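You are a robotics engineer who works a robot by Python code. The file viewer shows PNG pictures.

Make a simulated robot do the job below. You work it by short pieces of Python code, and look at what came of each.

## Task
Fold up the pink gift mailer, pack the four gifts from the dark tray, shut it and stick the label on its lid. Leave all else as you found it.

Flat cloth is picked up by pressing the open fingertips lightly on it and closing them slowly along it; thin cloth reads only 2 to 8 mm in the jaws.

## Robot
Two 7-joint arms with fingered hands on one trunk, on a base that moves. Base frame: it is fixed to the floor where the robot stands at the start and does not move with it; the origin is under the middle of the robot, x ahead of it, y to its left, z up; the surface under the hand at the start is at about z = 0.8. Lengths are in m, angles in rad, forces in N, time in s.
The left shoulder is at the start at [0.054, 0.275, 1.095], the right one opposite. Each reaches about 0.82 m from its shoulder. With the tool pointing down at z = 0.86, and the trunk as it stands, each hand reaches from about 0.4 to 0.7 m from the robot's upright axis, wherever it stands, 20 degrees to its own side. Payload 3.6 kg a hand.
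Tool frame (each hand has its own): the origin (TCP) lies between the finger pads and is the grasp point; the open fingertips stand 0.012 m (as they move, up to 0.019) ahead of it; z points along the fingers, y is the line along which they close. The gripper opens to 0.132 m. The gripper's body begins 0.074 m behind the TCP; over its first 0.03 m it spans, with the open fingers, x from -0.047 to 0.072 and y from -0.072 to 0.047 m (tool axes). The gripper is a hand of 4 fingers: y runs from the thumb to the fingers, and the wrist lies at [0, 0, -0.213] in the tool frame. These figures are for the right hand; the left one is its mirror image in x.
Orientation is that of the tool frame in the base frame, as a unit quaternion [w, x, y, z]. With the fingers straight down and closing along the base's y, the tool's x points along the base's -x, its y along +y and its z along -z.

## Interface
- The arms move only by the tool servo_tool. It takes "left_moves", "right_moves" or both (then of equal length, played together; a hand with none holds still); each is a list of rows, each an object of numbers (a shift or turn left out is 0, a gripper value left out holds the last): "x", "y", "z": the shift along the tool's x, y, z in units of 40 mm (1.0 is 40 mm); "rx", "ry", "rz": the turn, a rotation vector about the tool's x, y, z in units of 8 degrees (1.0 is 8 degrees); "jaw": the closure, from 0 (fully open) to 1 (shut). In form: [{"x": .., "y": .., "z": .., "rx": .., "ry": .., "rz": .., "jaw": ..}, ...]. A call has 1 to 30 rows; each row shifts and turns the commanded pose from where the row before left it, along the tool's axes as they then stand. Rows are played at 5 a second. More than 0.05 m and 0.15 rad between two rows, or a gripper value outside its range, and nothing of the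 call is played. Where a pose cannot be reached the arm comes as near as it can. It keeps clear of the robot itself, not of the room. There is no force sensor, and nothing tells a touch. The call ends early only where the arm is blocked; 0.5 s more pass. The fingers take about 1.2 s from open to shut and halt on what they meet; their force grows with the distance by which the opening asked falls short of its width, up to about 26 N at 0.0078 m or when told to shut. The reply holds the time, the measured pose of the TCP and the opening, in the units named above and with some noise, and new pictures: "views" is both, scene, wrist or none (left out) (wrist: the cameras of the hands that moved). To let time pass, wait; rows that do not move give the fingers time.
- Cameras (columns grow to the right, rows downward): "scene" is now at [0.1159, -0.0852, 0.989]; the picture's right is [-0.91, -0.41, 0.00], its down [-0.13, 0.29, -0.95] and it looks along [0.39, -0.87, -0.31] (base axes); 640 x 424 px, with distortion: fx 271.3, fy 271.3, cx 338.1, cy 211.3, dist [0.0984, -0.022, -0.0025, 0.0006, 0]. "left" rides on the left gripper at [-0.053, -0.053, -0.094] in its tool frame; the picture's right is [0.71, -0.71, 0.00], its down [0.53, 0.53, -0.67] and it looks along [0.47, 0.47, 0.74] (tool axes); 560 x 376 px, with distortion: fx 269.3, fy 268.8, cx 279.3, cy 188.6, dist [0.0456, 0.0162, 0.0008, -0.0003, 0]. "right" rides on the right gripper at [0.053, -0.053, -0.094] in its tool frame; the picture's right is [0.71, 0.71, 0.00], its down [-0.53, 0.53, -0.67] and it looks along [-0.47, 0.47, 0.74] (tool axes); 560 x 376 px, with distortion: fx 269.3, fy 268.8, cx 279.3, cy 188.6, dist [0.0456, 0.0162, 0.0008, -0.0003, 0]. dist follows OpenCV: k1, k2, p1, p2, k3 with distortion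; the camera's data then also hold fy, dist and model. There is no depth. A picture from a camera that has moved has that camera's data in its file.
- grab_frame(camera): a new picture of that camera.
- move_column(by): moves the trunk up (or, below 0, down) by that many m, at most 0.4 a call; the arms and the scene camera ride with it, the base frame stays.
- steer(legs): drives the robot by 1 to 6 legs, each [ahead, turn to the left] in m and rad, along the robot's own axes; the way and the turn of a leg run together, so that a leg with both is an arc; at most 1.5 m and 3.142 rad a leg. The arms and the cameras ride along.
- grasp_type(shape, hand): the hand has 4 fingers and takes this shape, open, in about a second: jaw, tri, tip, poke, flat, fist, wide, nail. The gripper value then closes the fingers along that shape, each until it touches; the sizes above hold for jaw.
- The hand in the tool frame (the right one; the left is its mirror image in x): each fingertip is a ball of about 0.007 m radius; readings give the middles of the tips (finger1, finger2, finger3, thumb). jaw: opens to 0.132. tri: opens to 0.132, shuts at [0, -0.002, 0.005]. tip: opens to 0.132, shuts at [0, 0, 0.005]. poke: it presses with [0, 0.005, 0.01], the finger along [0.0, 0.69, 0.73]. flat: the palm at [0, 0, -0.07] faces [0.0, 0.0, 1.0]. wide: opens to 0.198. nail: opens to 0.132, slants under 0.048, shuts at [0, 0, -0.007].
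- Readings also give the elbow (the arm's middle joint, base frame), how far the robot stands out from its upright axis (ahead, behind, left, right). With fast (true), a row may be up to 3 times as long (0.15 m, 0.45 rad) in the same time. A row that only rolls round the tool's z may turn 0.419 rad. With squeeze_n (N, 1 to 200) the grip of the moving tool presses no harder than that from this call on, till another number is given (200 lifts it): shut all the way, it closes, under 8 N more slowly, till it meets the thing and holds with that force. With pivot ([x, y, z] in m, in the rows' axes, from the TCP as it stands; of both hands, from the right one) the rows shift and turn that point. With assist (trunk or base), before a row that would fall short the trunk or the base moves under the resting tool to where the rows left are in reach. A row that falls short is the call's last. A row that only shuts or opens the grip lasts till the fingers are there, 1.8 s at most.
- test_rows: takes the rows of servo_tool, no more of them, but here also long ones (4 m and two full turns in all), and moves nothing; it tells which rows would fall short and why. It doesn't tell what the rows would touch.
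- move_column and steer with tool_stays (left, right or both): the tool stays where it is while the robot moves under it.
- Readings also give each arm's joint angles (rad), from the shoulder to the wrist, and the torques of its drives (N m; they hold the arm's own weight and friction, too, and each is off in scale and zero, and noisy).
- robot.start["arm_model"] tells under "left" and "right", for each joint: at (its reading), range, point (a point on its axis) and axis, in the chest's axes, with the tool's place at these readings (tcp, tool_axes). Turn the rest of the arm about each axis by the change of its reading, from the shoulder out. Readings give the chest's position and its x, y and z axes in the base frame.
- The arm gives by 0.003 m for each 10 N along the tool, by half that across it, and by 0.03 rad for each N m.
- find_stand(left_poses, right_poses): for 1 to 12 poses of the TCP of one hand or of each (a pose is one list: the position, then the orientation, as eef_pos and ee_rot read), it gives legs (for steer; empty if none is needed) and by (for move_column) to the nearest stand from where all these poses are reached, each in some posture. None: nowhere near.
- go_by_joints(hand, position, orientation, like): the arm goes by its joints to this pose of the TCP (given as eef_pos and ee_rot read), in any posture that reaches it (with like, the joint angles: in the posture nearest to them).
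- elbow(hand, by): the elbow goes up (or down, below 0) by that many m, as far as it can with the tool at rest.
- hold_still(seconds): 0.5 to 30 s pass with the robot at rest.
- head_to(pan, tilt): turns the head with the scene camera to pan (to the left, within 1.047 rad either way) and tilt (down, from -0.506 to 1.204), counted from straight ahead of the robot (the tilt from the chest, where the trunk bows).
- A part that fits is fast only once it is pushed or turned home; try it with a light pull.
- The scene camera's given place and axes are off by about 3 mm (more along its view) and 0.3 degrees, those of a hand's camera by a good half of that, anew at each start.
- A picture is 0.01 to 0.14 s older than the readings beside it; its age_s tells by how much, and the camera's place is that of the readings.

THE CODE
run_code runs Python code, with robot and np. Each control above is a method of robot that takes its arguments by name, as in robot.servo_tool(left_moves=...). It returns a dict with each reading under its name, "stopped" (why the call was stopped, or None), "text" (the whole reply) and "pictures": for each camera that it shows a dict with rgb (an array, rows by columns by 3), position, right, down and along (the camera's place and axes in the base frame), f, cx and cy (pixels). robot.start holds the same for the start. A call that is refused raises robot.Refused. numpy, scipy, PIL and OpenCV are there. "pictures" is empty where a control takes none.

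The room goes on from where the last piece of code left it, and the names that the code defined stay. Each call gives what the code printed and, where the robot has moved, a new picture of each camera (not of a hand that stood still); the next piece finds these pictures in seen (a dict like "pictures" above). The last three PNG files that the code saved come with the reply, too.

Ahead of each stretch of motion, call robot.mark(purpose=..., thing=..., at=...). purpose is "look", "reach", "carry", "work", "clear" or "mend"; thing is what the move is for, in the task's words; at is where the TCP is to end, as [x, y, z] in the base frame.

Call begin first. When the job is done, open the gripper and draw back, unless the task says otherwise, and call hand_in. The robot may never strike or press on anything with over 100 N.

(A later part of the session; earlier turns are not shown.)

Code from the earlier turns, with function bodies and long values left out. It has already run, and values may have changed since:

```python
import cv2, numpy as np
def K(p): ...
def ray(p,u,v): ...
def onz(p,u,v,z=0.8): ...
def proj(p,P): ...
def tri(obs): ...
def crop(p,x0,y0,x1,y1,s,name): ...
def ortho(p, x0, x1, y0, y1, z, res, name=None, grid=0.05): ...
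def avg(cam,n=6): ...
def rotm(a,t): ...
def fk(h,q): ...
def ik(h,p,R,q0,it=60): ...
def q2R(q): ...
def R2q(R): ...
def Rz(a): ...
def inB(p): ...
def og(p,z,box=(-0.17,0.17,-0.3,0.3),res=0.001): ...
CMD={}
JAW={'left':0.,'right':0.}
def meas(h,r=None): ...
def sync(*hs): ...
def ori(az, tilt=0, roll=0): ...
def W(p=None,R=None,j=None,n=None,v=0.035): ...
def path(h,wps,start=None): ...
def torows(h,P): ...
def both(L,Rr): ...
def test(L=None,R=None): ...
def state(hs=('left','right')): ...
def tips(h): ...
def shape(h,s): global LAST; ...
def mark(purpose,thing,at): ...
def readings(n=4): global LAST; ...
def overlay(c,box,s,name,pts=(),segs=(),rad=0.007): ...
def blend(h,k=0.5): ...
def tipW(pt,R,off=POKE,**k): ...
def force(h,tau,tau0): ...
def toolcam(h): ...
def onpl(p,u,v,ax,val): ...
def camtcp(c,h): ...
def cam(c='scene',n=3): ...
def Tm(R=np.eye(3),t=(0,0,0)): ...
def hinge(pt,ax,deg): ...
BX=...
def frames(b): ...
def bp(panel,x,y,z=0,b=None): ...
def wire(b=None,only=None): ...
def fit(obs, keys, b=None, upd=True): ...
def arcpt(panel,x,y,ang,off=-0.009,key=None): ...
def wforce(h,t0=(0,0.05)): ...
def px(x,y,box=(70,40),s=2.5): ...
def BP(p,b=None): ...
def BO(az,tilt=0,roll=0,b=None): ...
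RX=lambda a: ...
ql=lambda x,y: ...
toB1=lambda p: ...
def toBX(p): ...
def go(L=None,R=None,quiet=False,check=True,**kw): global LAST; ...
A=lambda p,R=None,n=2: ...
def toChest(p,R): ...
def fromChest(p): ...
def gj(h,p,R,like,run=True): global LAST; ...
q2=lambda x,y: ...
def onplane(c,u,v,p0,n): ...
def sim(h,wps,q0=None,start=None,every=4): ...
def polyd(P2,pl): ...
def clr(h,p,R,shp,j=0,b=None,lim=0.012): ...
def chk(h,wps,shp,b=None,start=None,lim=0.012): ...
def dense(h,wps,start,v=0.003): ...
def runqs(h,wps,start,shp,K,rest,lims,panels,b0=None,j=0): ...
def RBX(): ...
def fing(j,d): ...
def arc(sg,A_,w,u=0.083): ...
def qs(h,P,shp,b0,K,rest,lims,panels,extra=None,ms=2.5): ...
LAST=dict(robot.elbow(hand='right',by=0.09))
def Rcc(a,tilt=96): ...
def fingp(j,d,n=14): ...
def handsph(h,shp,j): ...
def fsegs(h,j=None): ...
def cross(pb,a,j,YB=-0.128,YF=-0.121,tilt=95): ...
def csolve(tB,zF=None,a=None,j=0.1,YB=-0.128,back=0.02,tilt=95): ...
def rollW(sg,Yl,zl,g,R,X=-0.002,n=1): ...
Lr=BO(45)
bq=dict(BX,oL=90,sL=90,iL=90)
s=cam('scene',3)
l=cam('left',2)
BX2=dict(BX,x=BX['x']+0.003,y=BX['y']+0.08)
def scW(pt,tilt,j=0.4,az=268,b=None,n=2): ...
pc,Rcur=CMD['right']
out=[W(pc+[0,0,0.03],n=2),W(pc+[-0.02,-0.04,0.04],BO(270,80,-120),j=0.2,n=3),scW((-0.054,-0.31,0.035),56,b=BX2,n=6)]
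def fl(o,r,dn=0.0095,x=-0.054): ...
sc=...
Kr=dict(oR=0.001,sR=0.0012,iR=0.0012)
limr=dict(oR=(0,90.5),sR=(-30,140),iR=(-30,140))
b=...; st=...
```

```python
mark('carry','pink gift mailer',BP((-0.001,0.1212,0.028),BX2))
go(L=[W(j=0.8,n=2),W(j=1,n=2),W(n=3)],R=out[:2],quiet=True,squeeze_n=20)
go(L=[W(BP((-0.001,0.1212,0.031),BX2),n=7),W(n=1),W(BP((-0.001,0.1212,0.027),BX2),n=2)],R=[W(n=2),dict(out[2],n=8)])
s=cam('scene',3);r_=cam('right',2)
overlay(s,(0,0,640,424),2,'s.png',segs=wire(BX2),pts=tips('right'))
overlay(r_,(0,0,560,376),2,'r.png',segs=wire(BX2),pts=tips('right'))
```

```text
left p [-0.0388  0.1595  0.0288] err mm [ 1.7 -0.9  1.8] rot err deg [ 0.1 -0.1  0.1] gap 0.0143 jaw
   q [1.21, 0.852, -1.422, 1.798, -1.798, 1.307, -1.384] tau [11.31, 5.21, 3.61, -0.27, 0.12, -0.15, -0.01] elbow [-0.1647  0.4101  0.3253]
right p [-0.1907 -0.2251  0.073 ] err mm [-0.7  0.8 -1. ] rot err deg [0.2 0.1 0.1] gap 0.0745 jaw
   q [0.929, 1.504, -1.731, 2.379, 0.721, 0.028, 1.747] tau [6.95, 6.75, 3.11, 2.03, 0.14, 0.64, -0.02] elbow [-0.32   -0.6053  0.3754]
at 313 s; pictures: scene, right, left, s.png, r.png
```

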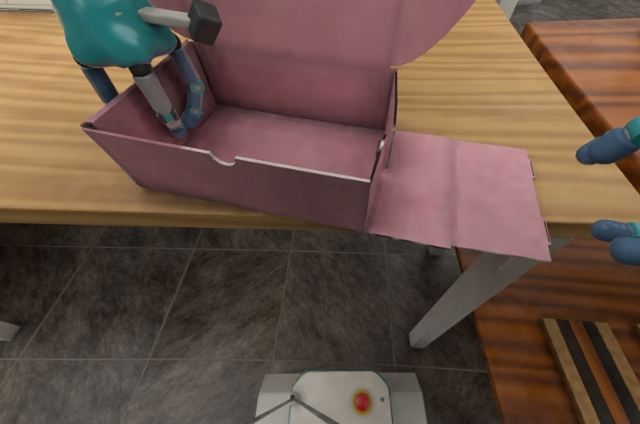

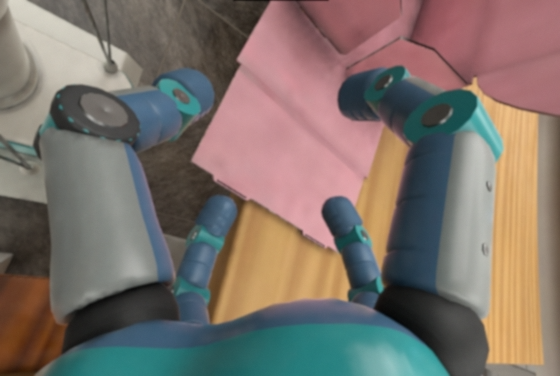

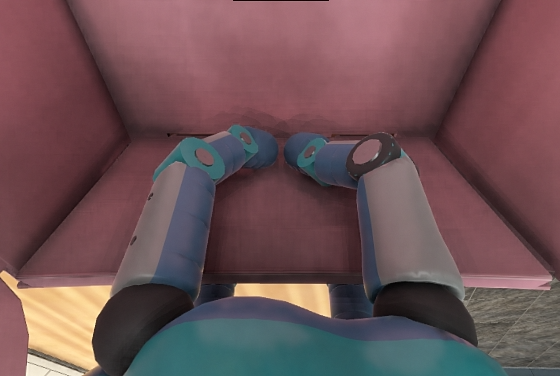

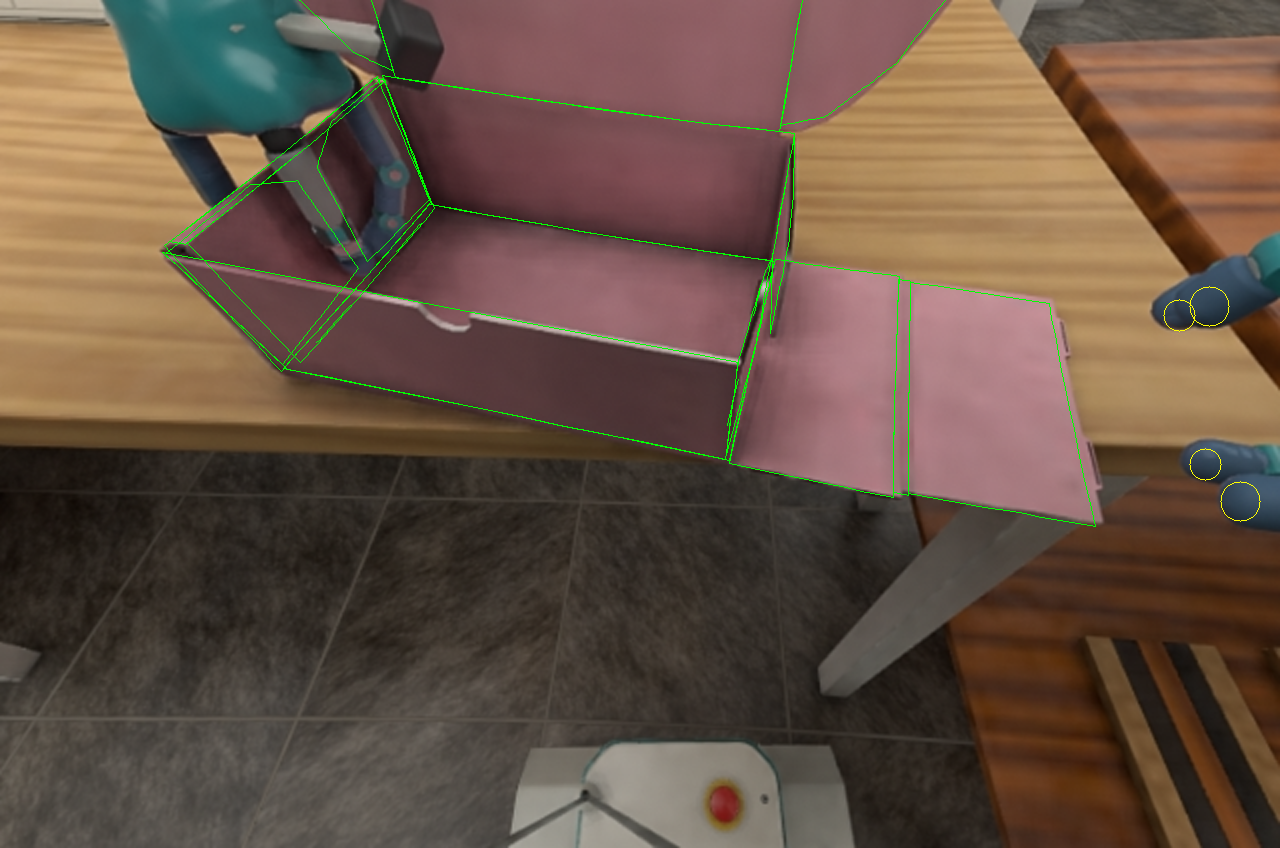

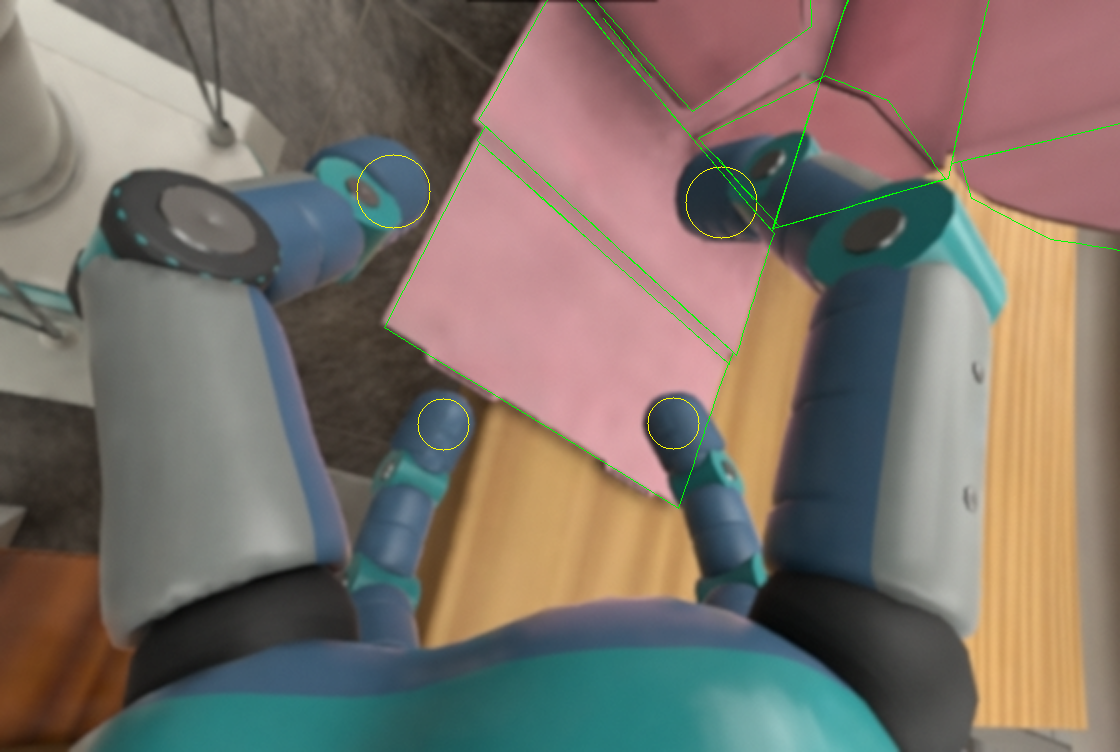

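```python
BX.update(BX2)
sc=[scW((-0.055,-0.31,-0.014),56),dict(scW((-0.055,-0.306,-0.015),56),n=1),scW((-0.055,-0.269,-0.015),56),dict(scW((-0.055,-0.268,-0.012),56),n=1)]
sc+=[scW(fl(o_,r,x=x),t,az=az) for o_,r,t,az,x in [(8,0.146,57,270,-0.054),(20,0.144,58,274,-0.048),(35,0.142,58,280,-0.04),(50,0.140,57,285,-0.032),(64,0.138,55,288,-0.026)]]
sim('right',sc,every=3)
mark('work','right side flap of the mailer',sc[-1]['p'])
go(R=sc)
s=cam('scene',3);r_=cam('right',2)
overlay(s,(0,0,640,424),2,'s.png',segs=wire(dict(BX,oR=50,sR=15,iR=15)),pts=tips('right'))
```

```text
0 [ 0.81  1.45 -1.66  2.32  0.7   0.02  1.71] 0.0 elbow [-0.32 -0.61  0.35] wrist [-0.24 -0.4   0.17]
3 [ 0.68  1.33 -1.52  2.26  0.69 -0.06  1.69] 0.0 elbow [-0.32 -0.6   0.31] wrist [-0.23 -0.37  0.14]
6 [ 0.71  1.3  -1.5   2.29  0.72 -0.11  1.7 ] 0.0 elbow [-0.31 -0.59  0.31] wrist [-0.23 -0.36  0.16]
9 [ 1.11  1.35 -1.83  2.33  0.84  0.03  1.69] 0.0001 elbow [-0.27 -0.58  0.37] wrist [-0.21 -0.36  0.19]
12 [ 1.64  1.21 -2.22  2.29  0.82  0.21  1.89] 0.0 elbow [-0.21 -0.53  0.45] wrist [-0.16 -0.33  0.24]
15 [ 1.89  1.03 -2.31  2.23  0.82  0.29  2.07] 0.0 elbow [-0.18 -0.47  0.5 ] wrist [-0.13 -0.29  0.28]
right p [-0.1432 -0.1181  0.1586] err mm [-1.6 -1.4 -2. ] rot err deg [-0.  -0.  -0.2] gap 0.0788 jaw
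   q [1.887, 1.037, -2.304, 2.236, 0.817, 0.279, 2.073] tau [11.52, 2.55, 4.78, -0.38, 0.3, 0.54, -0.1] elbow [-0.1851 -0.4722  0.5026]
at 316 s; pictures: scene, right, s.png
```

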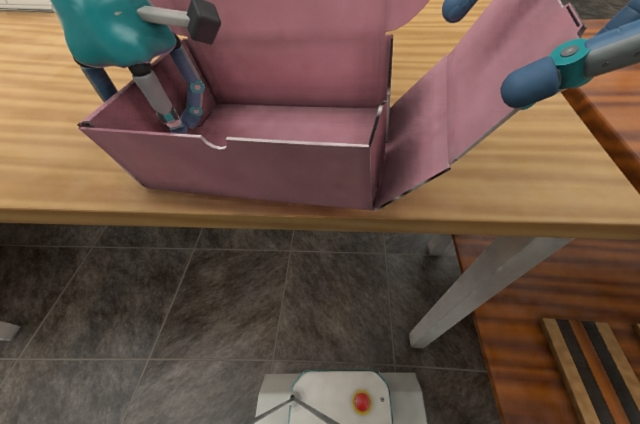

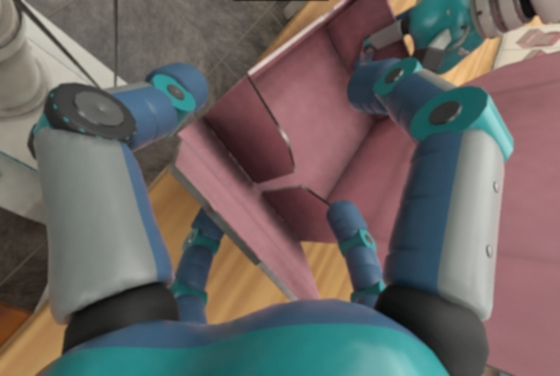

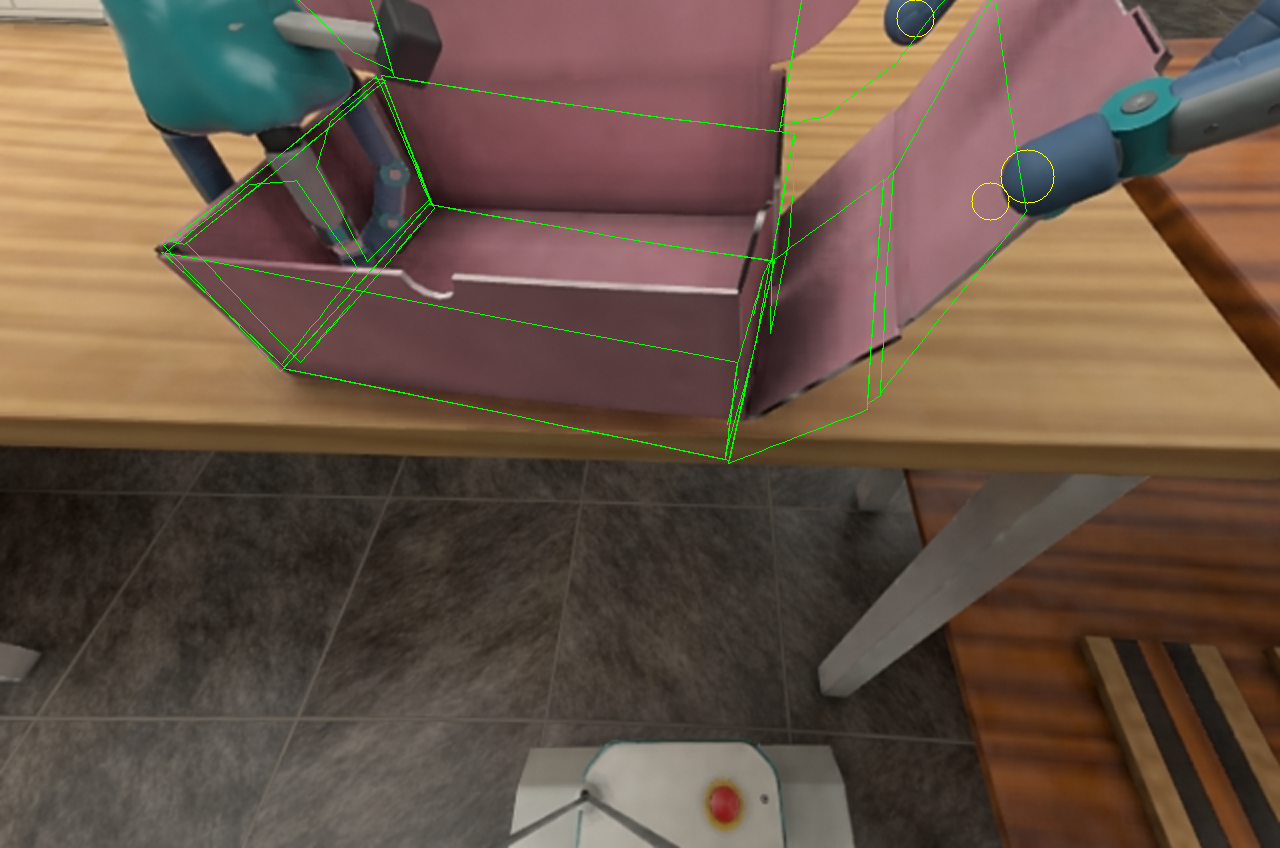

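```python
l=cam('left',2)
o=[(s,*q2(161,252),'F',-0.157,0.121),(s,*q2(738,291),'F',-0.157,-0.121),(s,*q2(287,372),'base',-0.079,0.123),(s,*q2(745,417),'base',-0.079,-0.123),(s,*q2(432,206),'base',0.079,0.118),
(s,*q2(900,337),'oR',-0.081,-0.201),(s,*q2(893,110),'oR',0.081,-0.201),(s,*q2(784,72),'B',0.157,-0.121),
(r_,249,76,'F',-0.157,-0.121),(r_,281,138,'eFR',-0.153,-0.173),(r_,294,171,'eFR',-0.14,-0.196),(r_,302,187,'eBR',0.153,-0.173),(r_,173,172,'iR',-0.074,-0.285),(r_,180,130,'oR',-0.081,-0.201)]
BX.update(oR=48,sR=10,iR=10)
bt=fit(o,['x','y','z','th','roll','oR','iR','eFR','eBR','F'],upd=False)
overlay(s,(0,0,640,424),2,'s.png',segs=wire(bt),pts=tips('right'))
overlay(r_,(0,0,560,376),2,'r.png',segs=wire(bt),pts=tips('right'))
state()
```

```text
{'x': -0.0675, 'y': 0.0402, 'z': 0.0159, 'th': -11.7, 'roll': -6.1, 'oR': 48.4, 'iR': -1.7, 'eFR': 87.3, 'eBR': 103.2, 'F': 87.1} res [-4.4  0.2 -0.2  0.4  0.9  0.8  0.3  1.3  0.2  0.1 -3.9  0.7 -1.1 -0.3  0.7 -1.6 -0.7  0.   9.   5.5  2.   1.1 39.   7.1 -0.7 -1.1 -0.1  3.2]
left p [-0.0385  0.1591  0.0289] err mm [ 2.  -1.3  1.9] rot err deg [-0.3 -0.1  0.2] gap 0.0143 jaw
   q [1.208, 0.855, -1.419, 1.798, -1.796, 1.3, -1.386] tau [11.1, 5.26, 3.56, -0.25, 0.09, -0.05, -0.11] elbow [-0.1631  0.4115  0.3237]
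right p [-0.1432 -0.1181  0.1586] err mm [-1.6 -1.4 -2. ] rot err deg [-0.  -0.  -0.2] gap 0.0788 jaw
   q [1.887, 1.037, -2.304, 2.236, 0.817, 0.279, 2.073] tau [11.52, 2.55, 4.78, -0.38, 0.3, 0.54, -0.1] elbow [-0.1851 -0.4722  0.5026]
at 316 s; pictures: s.png, r.png
```

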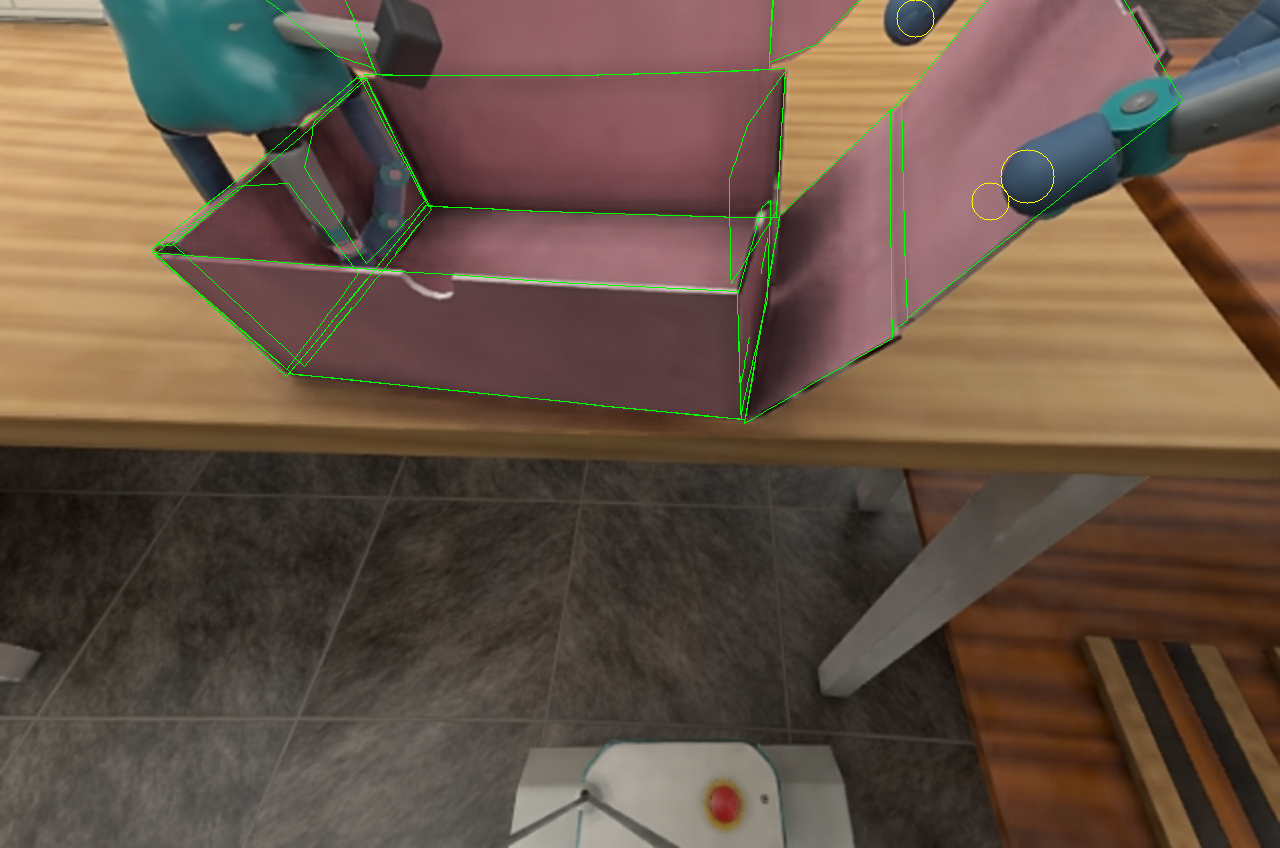

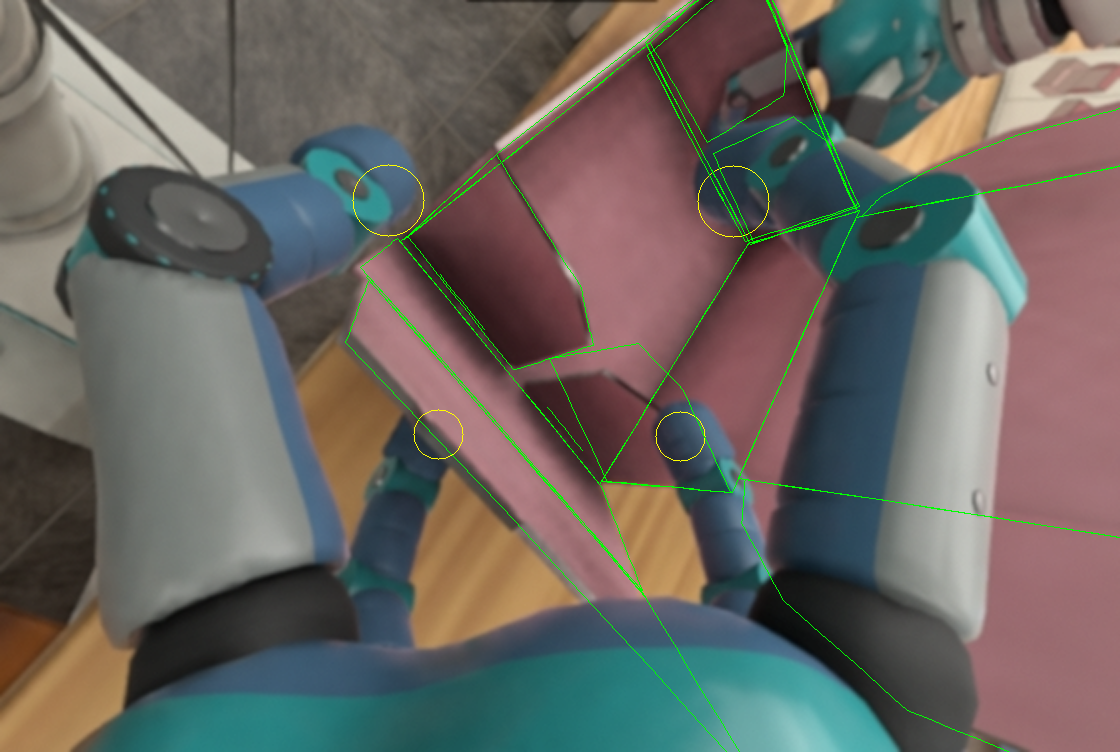

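```python
BX.update(x=bt['x'],y=bt['y'],th=bt['th'],oR=27,sR=4,iR=4,eBR=84)
Rr=BO(45)
mv=[scW((-0.03,-0.245,0.10),54,az=285,n=3),scW((-0.025,-0.30,0.085),46,az=283,j=0.3,n=3),W(BP((-0.002,-0.345,0.10)),Rr,j=0.18,n=5)]
chk('right',mv,'jaw',lim=0.012);sim('right',mv,every=3)
mark('reach','right side flap of the mailer',mv[-1]['p'])
go(R=mv)
s=cam('scene',3);r_=cam('right',2)
overlay(s,(0,0,640,424),2,'s.png',segs=wire(),pts=tips('right'))
overlay(r_,(0,0,560,376),2,'r.png',segs=wire(),pts=tips('right'))
```

```text
right 2 [-0.036 -0.224  0.138] {'iR': ('f3', 10)}
right 3 [-0.034 -0.239  0.134] {'iR': ('f3tip', 1)}
right 4 [-0.033 -0.254  0.129] {'iR': ('f3tip', 12)}
0 [ 1.89  1.06 -2.36  2.23  0.78  0.31  2.06] 0.0 elbow [-0.19 -0.48  0.5 ] wrist [-0.13 -0.31  0.28]
3 [ 1.93  1.13 -2.52  2.24  0.69  0.35  2.05] 0.0 elbow [-0.21 -0.5   0.51] wrist [-0.14 -0.35  0.27]
6 [ 1.98  1.21 -2.53  2.26 -0.1   0.26  2.76] 0.0 elbow [-0.23 -0.51  0.52] wrist [-0.14 -0.36  0.29]
7 [ 2.01  1.17 -2.53  2.23 -0.36  0.29  2.96] 0.009 elbow [-0.22 -0.5   0.52] wrist [-0.13 -0.36  0.29]
8 [ 2.01  1.13 -2.53  2.16 -0.43  0.36  2.96] 0.0284 elbow [-0.21 -0.49  0.52] wrist [-0.11 -0.36  0.29]
9 [ 2.01  1.1  -2.53  2.1  -0.52  0.43  2.96] 0.0465 elbow [-0.21 -0.49  0.53] wrist [-0.1  -0.36  0.29]
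10 [ 2.02  1.07 -2.53  2.05 -0.6   0.5   2.96] 0.0631 elbow [-0.2  -0.48  0.53] wrist [-0.08 -0.35  0.3 ]
11 [ 2.03  1.04 -2.53  2.01 -0.69  0.57  2.96] 0.0785 elbow [-0.2  -0.47  0.53] wrist [-0.07 -0.35  0.3 ]
12 [ 2.05  1.02 -2.53  1.97 -0.79  0.63  2.96] 0.0931 elbow [-0.2  -0.46  0.54] wrist [-0.06 -0.35  0.31]
13 rows right hand would fall short: row 9, 10, 11, 12, 13 (row 9: joint 3, 7 at its end (1 is at the shoulder); short by 0.011 m and 0.122 rad; another posture of the arm reaches the last pose; with assist the robot looks for a place from which the rows are in reach)
right fingertips at the last pose, as now bent (base frame): [[0.037, -0.935, 0.894], [0.094, -0.964, 0.894], [0.064, -1.021, 0.894], [0.007, -0.992, 0.894]]
Traceback (most recent call last):
  File "code118", line 6, in <module>
    go(R=mv)
    ~~^^^^^^
  File "code64", line 8, in go
    if not t.startswith('every row is in reach'): print(n,'rows',t);raise RuntimeError('not in reach')
                                                                    ^^^^^^^^^^^^^^^^^^^^^^^^^^^^^^^^^^
RuntimeError: not in reach
at 316 s; pictures: scene
```

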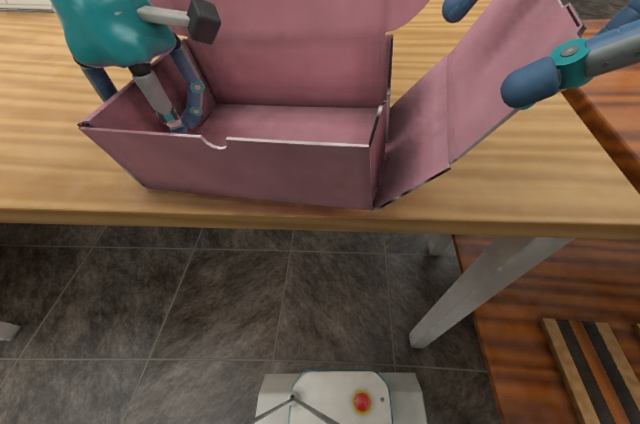

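```python
RPr=[(0.29,0.045,0.042),(0.275,0.052,0.042),(0.26,0.076,0.042),(0.238,0.098,0.042),(0.212,0.114,0.042),(0.18,0.127,0.042),(0.15,0.134,0.042),(0.12,0.137,0.042),(0.095,0.132,0.042),(0.075,0.119,0.042),(0.063,0.097,0.043),(0.061,0.070,0.040),(0.067,0.055,0.0345),(0.075,0.042,0.0302),(0.088,0.031,0.0238),(0.103,0.027,0.0165)]
for az in (135,315):
    Rr=BO(az);print(az)
    mv=[scW((-0.03,-0.245,0.10),54,az=285,n=3),scW((-0.025,-0.30,0.085),46,az=283,j=0.3,n=3),W(BP((-0.002,-0.345,0.10)),Rr,j=0.18,n=5)]
    rw=[rollW(-1,*p,Rr) for p in RPr]
    sim('right',mv+rw,every=4);test(R=mv+rw)
```

```text
135
0 [ 1.89  1.06 -2.36  2.23  0.78  0.31  2.06] 0.0 elbow [-0.19 -0.48  0.5 ] wrist [-0.13 -0.31  0.28]
4 [ 1.93  1.18 -2.53  2.25  0.54  0.31  2.18] 0.0 elbow [-0.22 -0.51  0.51] wrist [-0.15 -0.36  0.27]
8 [ 1.98  1.16 -2.52  2.17 -0.09  0.42  2.47] 0.0 elbow [-0.22 -0.5   0.52] wrist [-0.12 -0.37  0.28]
12 [ 2.04  1.06 -2.53  2.11 -0.42  0.53  2.35] 0.0 elbow [-0.2  -0.47  0.53] wrist [-0.1  -0.34  0.3 ]
16 [ 2.1   0.99 -2.53  2.14 -0.81  0.55  2.27] 0.0 elbow [-0.2  -0.45  0.55] wrist [-0.1  -0.32  0.31]
20 [ 2.13  0.97 -2.53  2.26 -1.38  0.55  2.34] 0.0 elbow [-0.2  -0.44  0.56] wrist [-0.13 -0.3   0.31]
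24 [ 2.    0.81 -2.48  2.21 -1.69  0.51  2.58] 0.0 elbow [-0.16 -0.41  0.52] wrist [-0.13 -0.27  0.27]
28 [ 2.15  0.7  -2.24  2.13 -1.24  0.68  2.42] 0.0 elbow [-0.17 -0.36  0.56] wrist [-0.11 -0.18  0.34]
32 [ 2.1   0.44 -2.08  1.84 -1.09  0.77  2.42] 0.0 elbow [-0.15 -0.28  0.53] wrist [-0.09 -0.07  0.34]
36 [ 1.97  0.28 -2.16  1.72 -1.19  0.66  2.49] 0.0 elbow [-0.13 -0.25  0.48] wrist [-0.09 -0.06  0.26]
38 [ 1.95  0.28 -2.2   1.74 -1.23  0.61  2.51] 0.0002 elbow [-0.13 -0.25  0.47] wrist [-0.09 -0.08  0.25]
39 rows: every row is in reach
right fingertips at the last pose, as now bent (base frame): [[0.11, -0.792, 0.826], [0.14, -0.734, 0.826], [0.197, -0.764, 0.826], [0.168, -0.822, 0.826]]
315
0 [ 1.89  1.06 -2.36  2.23  0.78  0.31  2.06] 0.0 elbow [-0.19 -0.48  0.5 ] wrist [-0.13 -0.31  0.28]
4 [ 1.93  1.18 -2.53  2.25  0.54  0.31  2.18] 0.0 elbow [-0.22 -0.51  0.51] wrist [-0.15 -0.36  0.27]
7 [ 1.96  1.23 -2.53  2.31 -0.06  0.1   2.96] 0.0105 elbow [-0.23 -0.52  0.51] wrist [-0.16 -0.36  0.28]
8 [ 1.95  1.18 -2.53  2.34  0.06 -0.02  2.96] 0.0279 elbow [-0.22 -0.51  0.51] wrist [-0.17 -0.35  0.27]
12 [ 2.06  1.16 -2.47  2.37  1.37 -0.45  2.16] 0.0 elbow [-0.22 -0.5   0.54] wrist [-0.16 -0.32  0.31]
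16 [ 2.01  0.96 -2.45  2.26  1.47 -0.6   2.47] 0.0 elbow [-0.18 -0.45  0.53] wrist [-0.14 -0.29  0.29]
20 [ 2.07  0.84 -2.32  2.22  1.67 -0.65  2.47] 0.0 elbow [-0.17 -0.41  0.54] wrist [-0.13 -0.23  0.32]
24 [ 2.1   0.6  -2.07  1.98  1.97 -0.8   2.44] 0.0 elbow [-0.15 -0.33  0.55] wrist [-0.1  -0.12  0.35]
28 [ 1.98  0.34 -2.08  1.74  1.94 -0.76  2.49] 0.0 elbow [-0.13 -0.26  0.49] wrist [-0.09 -0.06  0.29]
32 [ 1.91  0.31 -2.16  1.74  1.85 -0.66  2.54] 0.0002 elbow [-0.13 -0.26  0.47] wrist [-0.09 -0.08  0.25]
33 rows: right hand would fall short: row 8, 9, 10, 11, 12, 13, 14, 15, 16, 17, 18, 19, 20, 21, 22 (row 8: joint 3, 7 at its end (1 is at the shoulder); short by 0.009 m and 0.14 rad; another posture of the arm reaches the last pose; with assist the robot looks for a place from which the rows are in reach)
right fingertips at the last pose, as now bent (base frame): [[0.197, -0.764, 0.826], [0.168, -0.822, 0.826], [0.111, -0.792, 0.826], [0.14, -0.734, 0.826]]
at 316 s; pictures: scene
```

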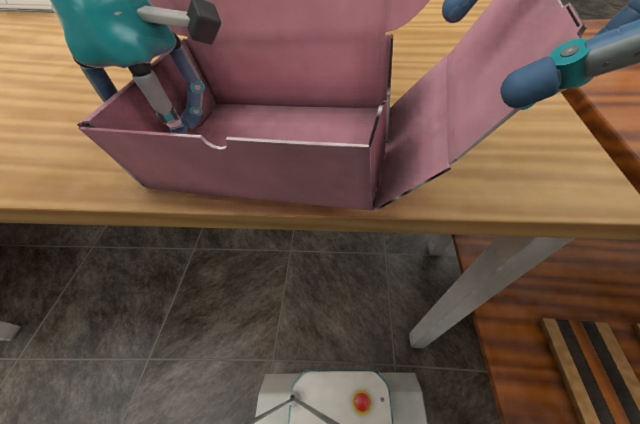

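```python
Rr=BO(135)
mv=[scW((-0.03,-0.245,0.10),54,az=285,n=3),scW((-0.025,-0.30,0.085),46,az=283,j=0.3,n=3),W(BP((-0.002,-0.345,0.11)),Rr,j=0.18,n=5)]
chk('right',mv,'jaw',lim=0.012)
mark('reach','right side flap of the mailer',mv[-1]['p'])
go(R=mv)
s=cam('scene',3);r_=cam('right',2)
overlay(s,(0,0,640,424),2,'s.png',segs=wire(),pts=tips('right'))
overlay(r_,(0,0,560,376),2,'r.png',segs=wire(),pts=tips('right'))
```

```text
right 2 [-0.036 -0.224  0.138] {'iR': ('f3', 10)}
right 3 [-0.034 -0.239  0.134] {'iR': ('f3tip', 1)}
right 4 [-0.033 -0.254  0.129] {'iR': ('f3tip', 12)}
right p [-0.1389 -0.297   0.1088] err mm [ 0.2  0.3 -1.2] rot err deg [-0.2 -0.1  0.1] gap 0.1085 jaw
   q [1.995, 1.154, -2.274, 2.314, -1.569, 0.815, 2.337] tau [10.17, 0.53, 3.64, -0.83, 0.09, -0.09, -0.03] elbow [-0.2153 -0.4938  0.5218]
at 321 s; pictures: scene, right, s.png, r.png
```

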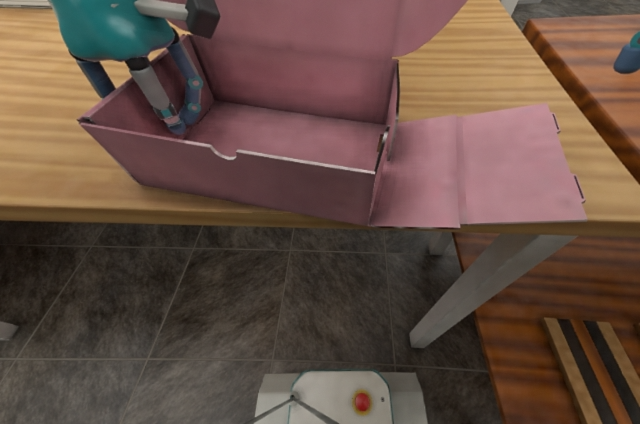

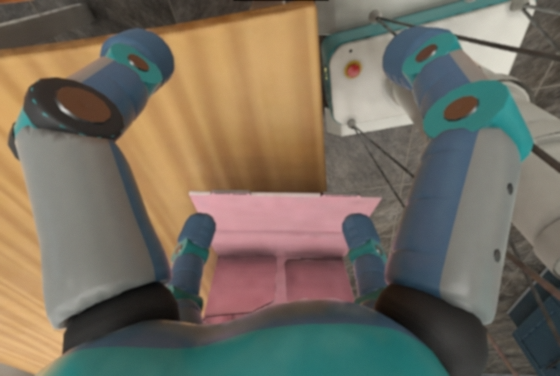

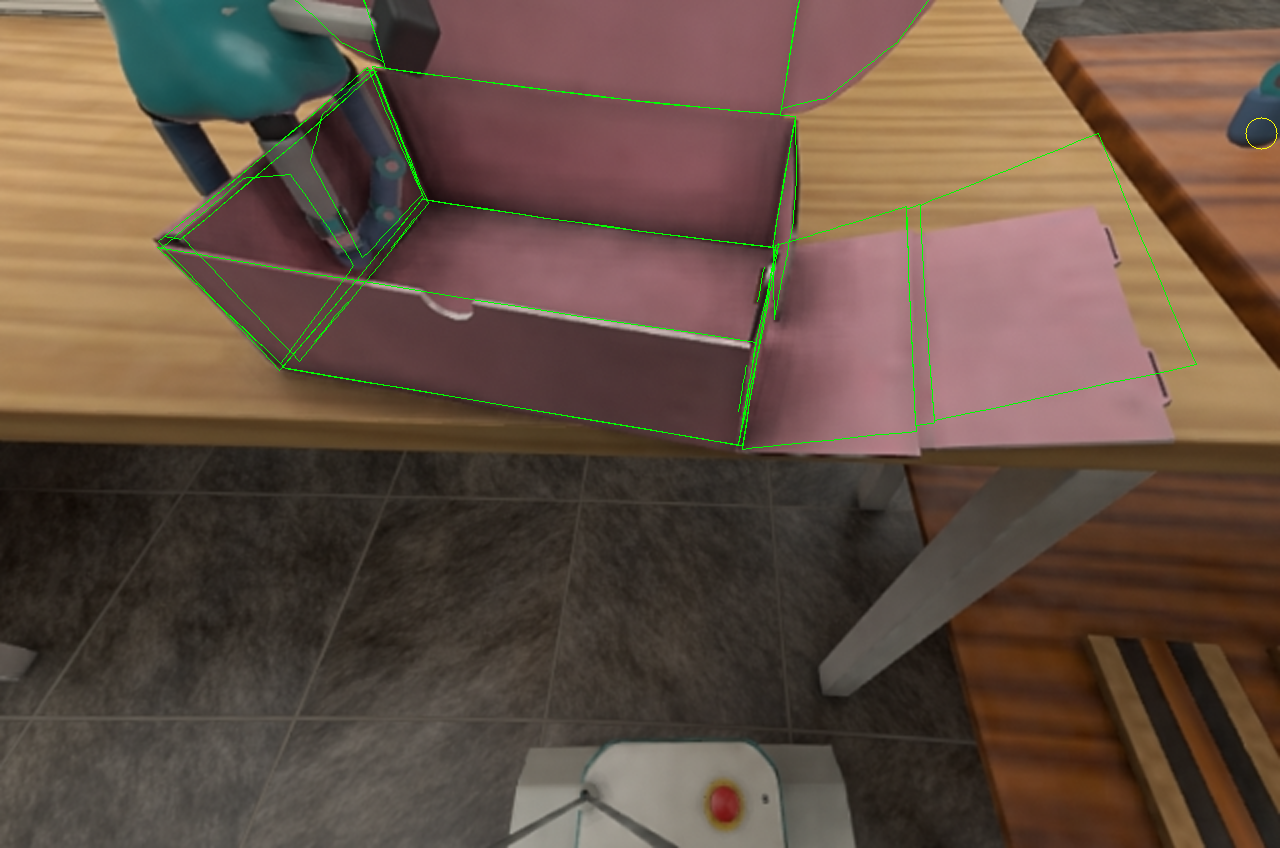

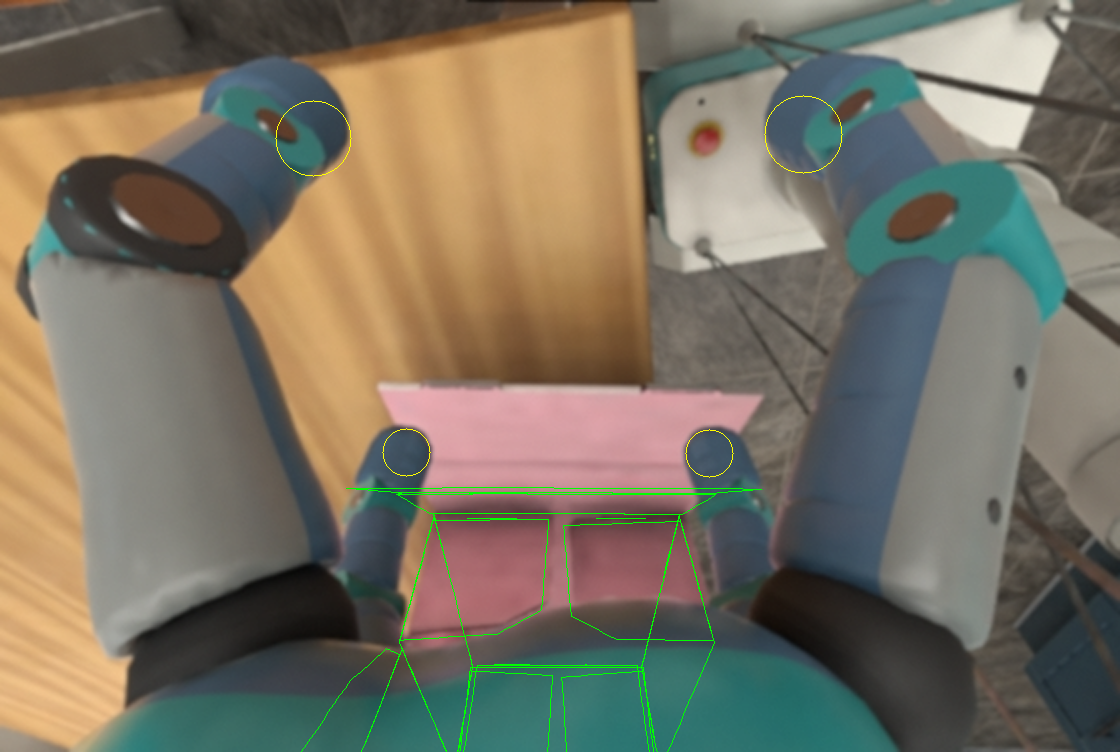

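```python
o=[(s,*q2(160,246),'F',-0.157,0.121),(s,*q2(752,346),'F',-0.157,-0.121),(s,*q2(283,368),'base',-0.079,0.123),(s,*q2(742,449),'base',-0.079,-0.123),(s,*q2(428,201),'base',0.079,0.118),
(s,*q2(920,455),'oR',-0.081,-0.201),(s,*q2(912,232),'oR',0.081,-0.201),(s,*q2(796,118),'B',0.157,-0.121),(s,*q2(1173,439),'iR',-0.074,-0.285),(s,*q2(1094,207),'iR',0.074,-0.285),
(r_,*q2(378,385),'iR',0.074,-0.285),(r_,*q2(762,396),'iR',-0.074,-0.285),(s,*q2(762,268),'base',0.058,-0.118),(s,*q2(758,302),'base',0.026,-0.118)]
BX.update(sR=1,iR=1)
fit(o,['x','y','th','oR','iR','F','B'])
print(toBX(bp('iR',0,-0.285)))
overlay(r_,(0,0,560,376),2,'r.png',segs=wire(),pts=tips('right'))
```

```text
{'x': -0.0685, 'y': 0.0401, 'th': -12.4, 'oR': 16.9, 'iR': 1.0, 'F': 86.5, 'B': 86.6} res [-1.1 -0.4  0.5 -0.2 -0.8 -0.7 -0.8  0.4  1.6 -0.3 -1.8  0.7 -0.9 -0.6  0.9  0.1  1.3  1.  -0.1  0.3 -2.2  2.5 -1.5 -0.6  1.6  1.3  0.2  1.5]
[-0.     -0.2771  0.0518]
at 321 s; pictures: r.png
```

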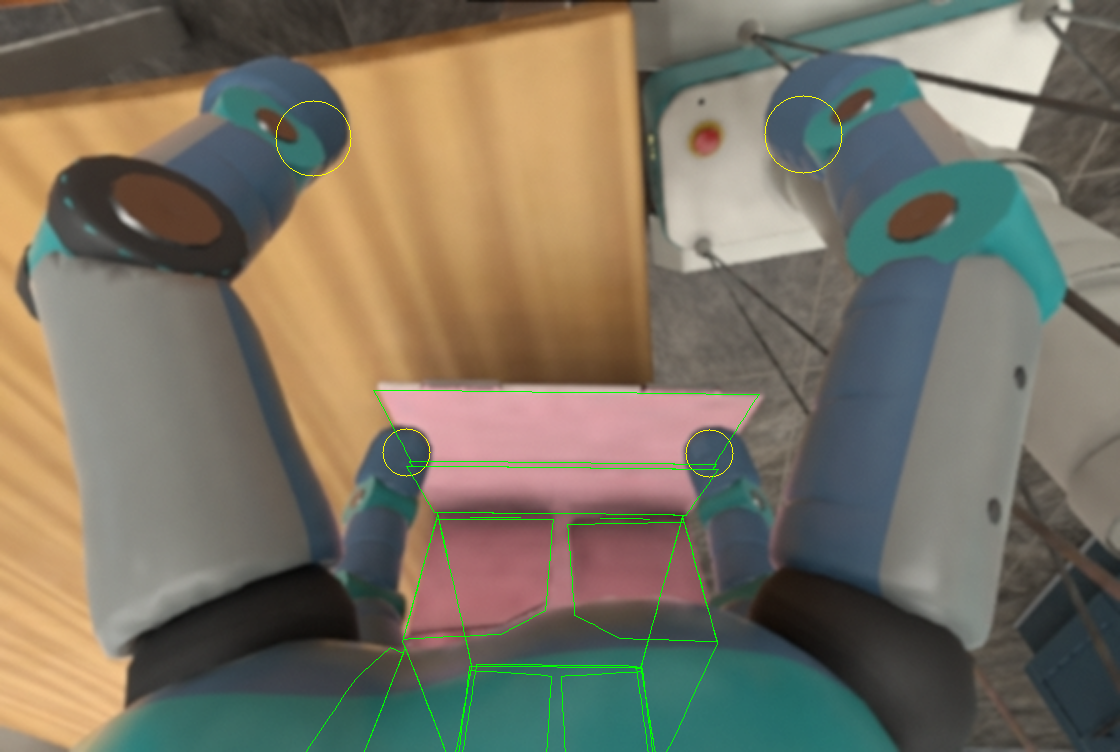

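```python
Rr=BO(135)
RPr=[(0.302,0.06,0.0516),(0.299,0.021,0.0516),(0.284,0.021,0.0516),(0.275,0.043,0.0516),(0.266,0.062,0.0516),(0.249,0.087,0.0516),(0.222,0.110,0.05),(0.183,0.126,0.046),(0.15,0.134,0.042),(0.12,0.137,0.042),(0.095,0.132,0.042),(0.075,0.119,0.042),(0.063,0.097,0.043),(0.061,0.070,0.040),(0.067,0.055,0.0345),(0.075,0.042,0.0302),(0.088,0.031,0.0238),(0.103,0.027,0.0165)]
rw=[rollW(-1,*p,Rr,n=2) for p in RPr]
st=(*CMD['right'],JAW['right']);b=dict(BX)
for w in rw[:12]:
    P=dense('right',[w],st);b=qs('right',P,'jaw',b,dict(oR=0.001,sR=0.003,iR=0.003),dict(oR=17,sR=1,iR=1),limr,['oR','sR','iR'],ms=4)[-1];st=P[-1]
    print(np.round(toBX(st[0]),3),{k:round(b[k]) for k in Kr},'tip',np.round(toBX(bp('iR',0,-0.285,0,b)),3),clr('right',st[0],st[1],'jaw',st[2],b,0.008))
test(R=rw)
```

```text
[-0.002 -0.354  0.065] {'oR': 17, 'sR': 1, 'iR': 1} tip [-0.    -0.277  0.052] {}
[-0.002 -0.351  0.026] {'oR': 17, 'sR': 1, 'iR': 1} tip [-0.    -0.277  0.052] {}
[-0.002 -0.336  0.026] {'oR': 17, 'sR': 1, 'iR': 1} tip [-0.    -0.277  0.052] {'iR': ('f3', 6)}
[-0.002 -0.327  0.048] {'oR': 21, 'sR': 2, 'iR': 2} tip [-0.    -0.272  0.065] {'iR': ('f3', 0)}
[-0.002 -0.318  0.067] {'oR': 27, 'sR': 3, 'iR': 3} tip [ 0.    -0.263  0.083] {'iR': ('f3', 0)}
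[-0.002 -0.301  0.092] {'oR': 36, 'sR': 4, 'iR': 4} tip [-0.    -0.246  0.107] {'iR': ('f3', 0)}
[-0.002 -0.272  0.115] {'oR': 48, 'sR': 6, 'iR': 6} tip [ 0.    -0.218  0.132] {'iR': ('f2', 0)}
[-0.002 -0.229  0.131] {'oR': 62, 'sR': 9, 'iR': 8} tip [-0.    -0.177  0.153] {'iR': ('f3', 0)}
[-0.002 -0.192  0.139] {'oR': 75, 'sR': 10, 'iR': 9} tip [ 0.    -0.14   0.161] {'iR': ('f3tip', 0)}
[-0.002 -0.162  0.142] {'oR': 86, 'sR': 11, 'iR': 10} tip [ 0.    -0.104  0.16 ] {'iR': ('f2tip', 0)}
[-0.002 -0.137  0.137] {'oR': 90, 'sR': 20, 'iR': 18} tip [ 0.    -0.072  0.147] {'iR': ('f3tip', 0)}
[-0.002 -0.117  0.124] {'oR': 90, 'sR': 32, 'iR': 29} tip [-0.    -0.051  0.122] {'iR': ('f3tip', 0)}
36 rows: every row is in reach
right fingertips at the last pose, as now bent (base frame): [[0.093, -0.794, 0.825], [0.134, -0.719, 0.825], [0.209, -0.759, 0.825], [0.169, -0.834, 0.825]]
at 321 s; pictures: scene
```

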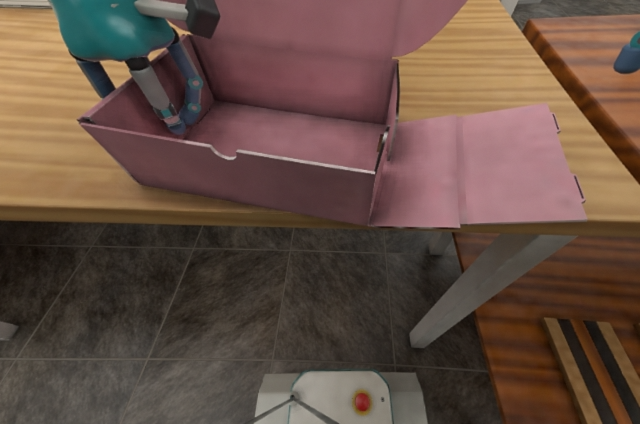

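```python
mark('work','right side wall of the mailer',rw[-1]['p'])
rw[2]=rollW(-1,0.281,0.021,0.0516,Rr,n=2)
go(R=rw[:11])
s=cam('scene',3);r_=cam('right',2)
bq=dict(BX,oR=90,sR=20,iR=18)
overlay(s,(0,0,640,424),2,'s.png',segs=wire(bq),pts=tips('right'))
print(wforce('right'));state(['left'])
```

```text
right p [-0.1009 -0.0927  0.1368] err mm [-1.   0.5 -0.2] rot err deg [ 0.4  0.  -0. ] gap 0.11 jaw
   q [1.895, 0.614, -1.799, 1.929, -1.34, 1.047, 2.566] tau [13.13, 3.2, 5.7, -1.38, 0.08, -0.5, -0.1] elbow [-0.1309 -0.3486  0.4895]
[ 0.4097 -2.5869 -0.0131]
left p [-0.0387  0.1593  0.0296] err mm [ 1.8 -1.1  2.6] rot err deg [ 0.1 -0.  -0. ] gap 0.0138 jaw
   q [1.218, 0.859, -1.415, 1.806, -1.787, 1.316, -1.382] tau [11.66, 4.95, 3.48, -0.11, -0.01, -0.1, -0.04] elbow [-0.1645  0.4084  0.3212]
at 326 s; pictures: scene, right, s.png
```

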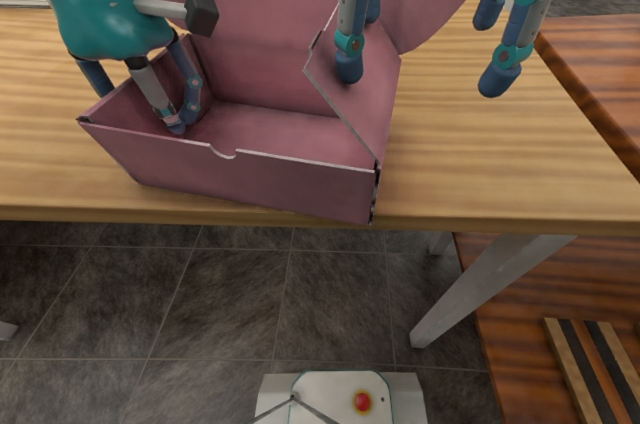

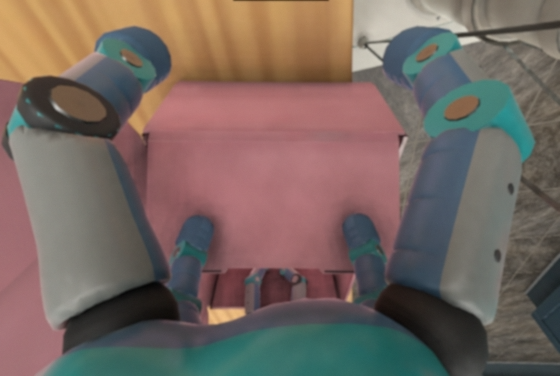

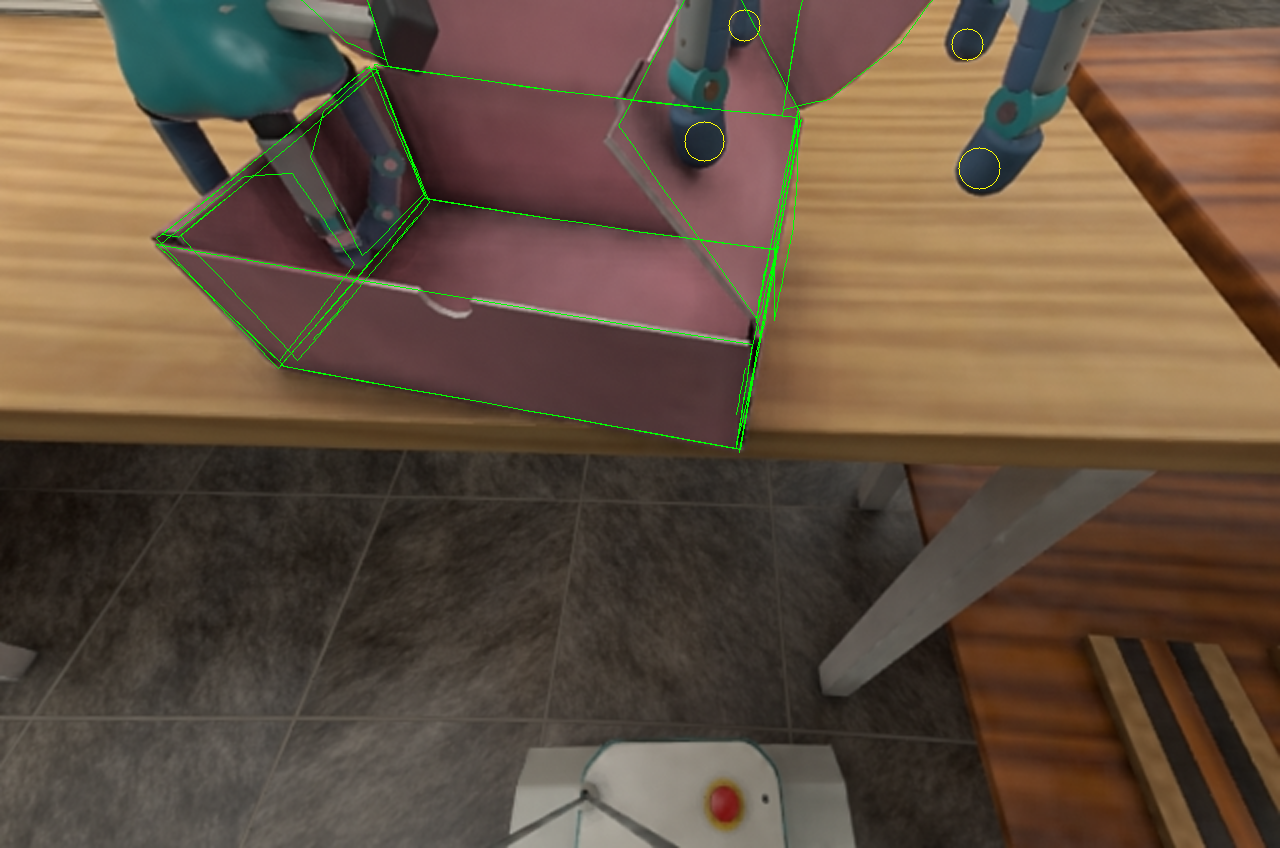

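```python
go(R=rw[11:16]+[dict(rw[16],n=3),dict(rw[17],n=3),W(BP((-0.001,-0.1205,0.031)),Rr,j=1,n=3),W(n=3),W(BP((-0.001,-0.1205,0.0265)),n=3),W(n=1)],squeeze_n=20)
s=cam('scene',3);r_=cam('right',2)
bq=dict(BX,oR=90,sR=90,iR=90)
overlay(s,(0,0,640,424),2,'s.png',segs=wire(bq,['base','F','B']),pts=tips('right'))
print(wforce('right'),[np.round(toBX(t),4) for t in tips('right')]);state(['left'])
```

```text
right p [-0.0963 -0.0767  0.0283] err mm [-0.9  0.7  1.8] rot err deg [0.2 0.1 0.3] gap 0.0316 jaw
   q [1.717, 0.429, -1.916, 1.768, -1.524, 0.923, 2.615] tau [11.56, 3.22, 3.39, -1.76, -0.33, -0.77, 0.1] elbow [-0.1124 -0.3121  0.4134]
[-1.7551 -3.9407 -0.01  ] [array([-0.0118, -0.1286,  0.0287]), array([-0.0112, -0.1107,  0.0283]), array([ 0.0068, -0.111 ,  0.0276]), array([ 0.0063, -0.1282,  0.0292])]
left p [-0.0383  0.1589  0.0296] err mm [ 2.2 -1.5  2.6] rot err deg [ 0.2 -0.2  0.4] gap 0.014 jaw
   q [1.22, 0.857, -1.415, 1.805, -1.789, 1.316, -1.375] tau [10.9, 5.71, 3.63, 0.08, 0.27, 0.17, -0.17] elbow [-0.1621  0.4082  0.3219]
at 332 s; pictures: scene, right, s.png
```

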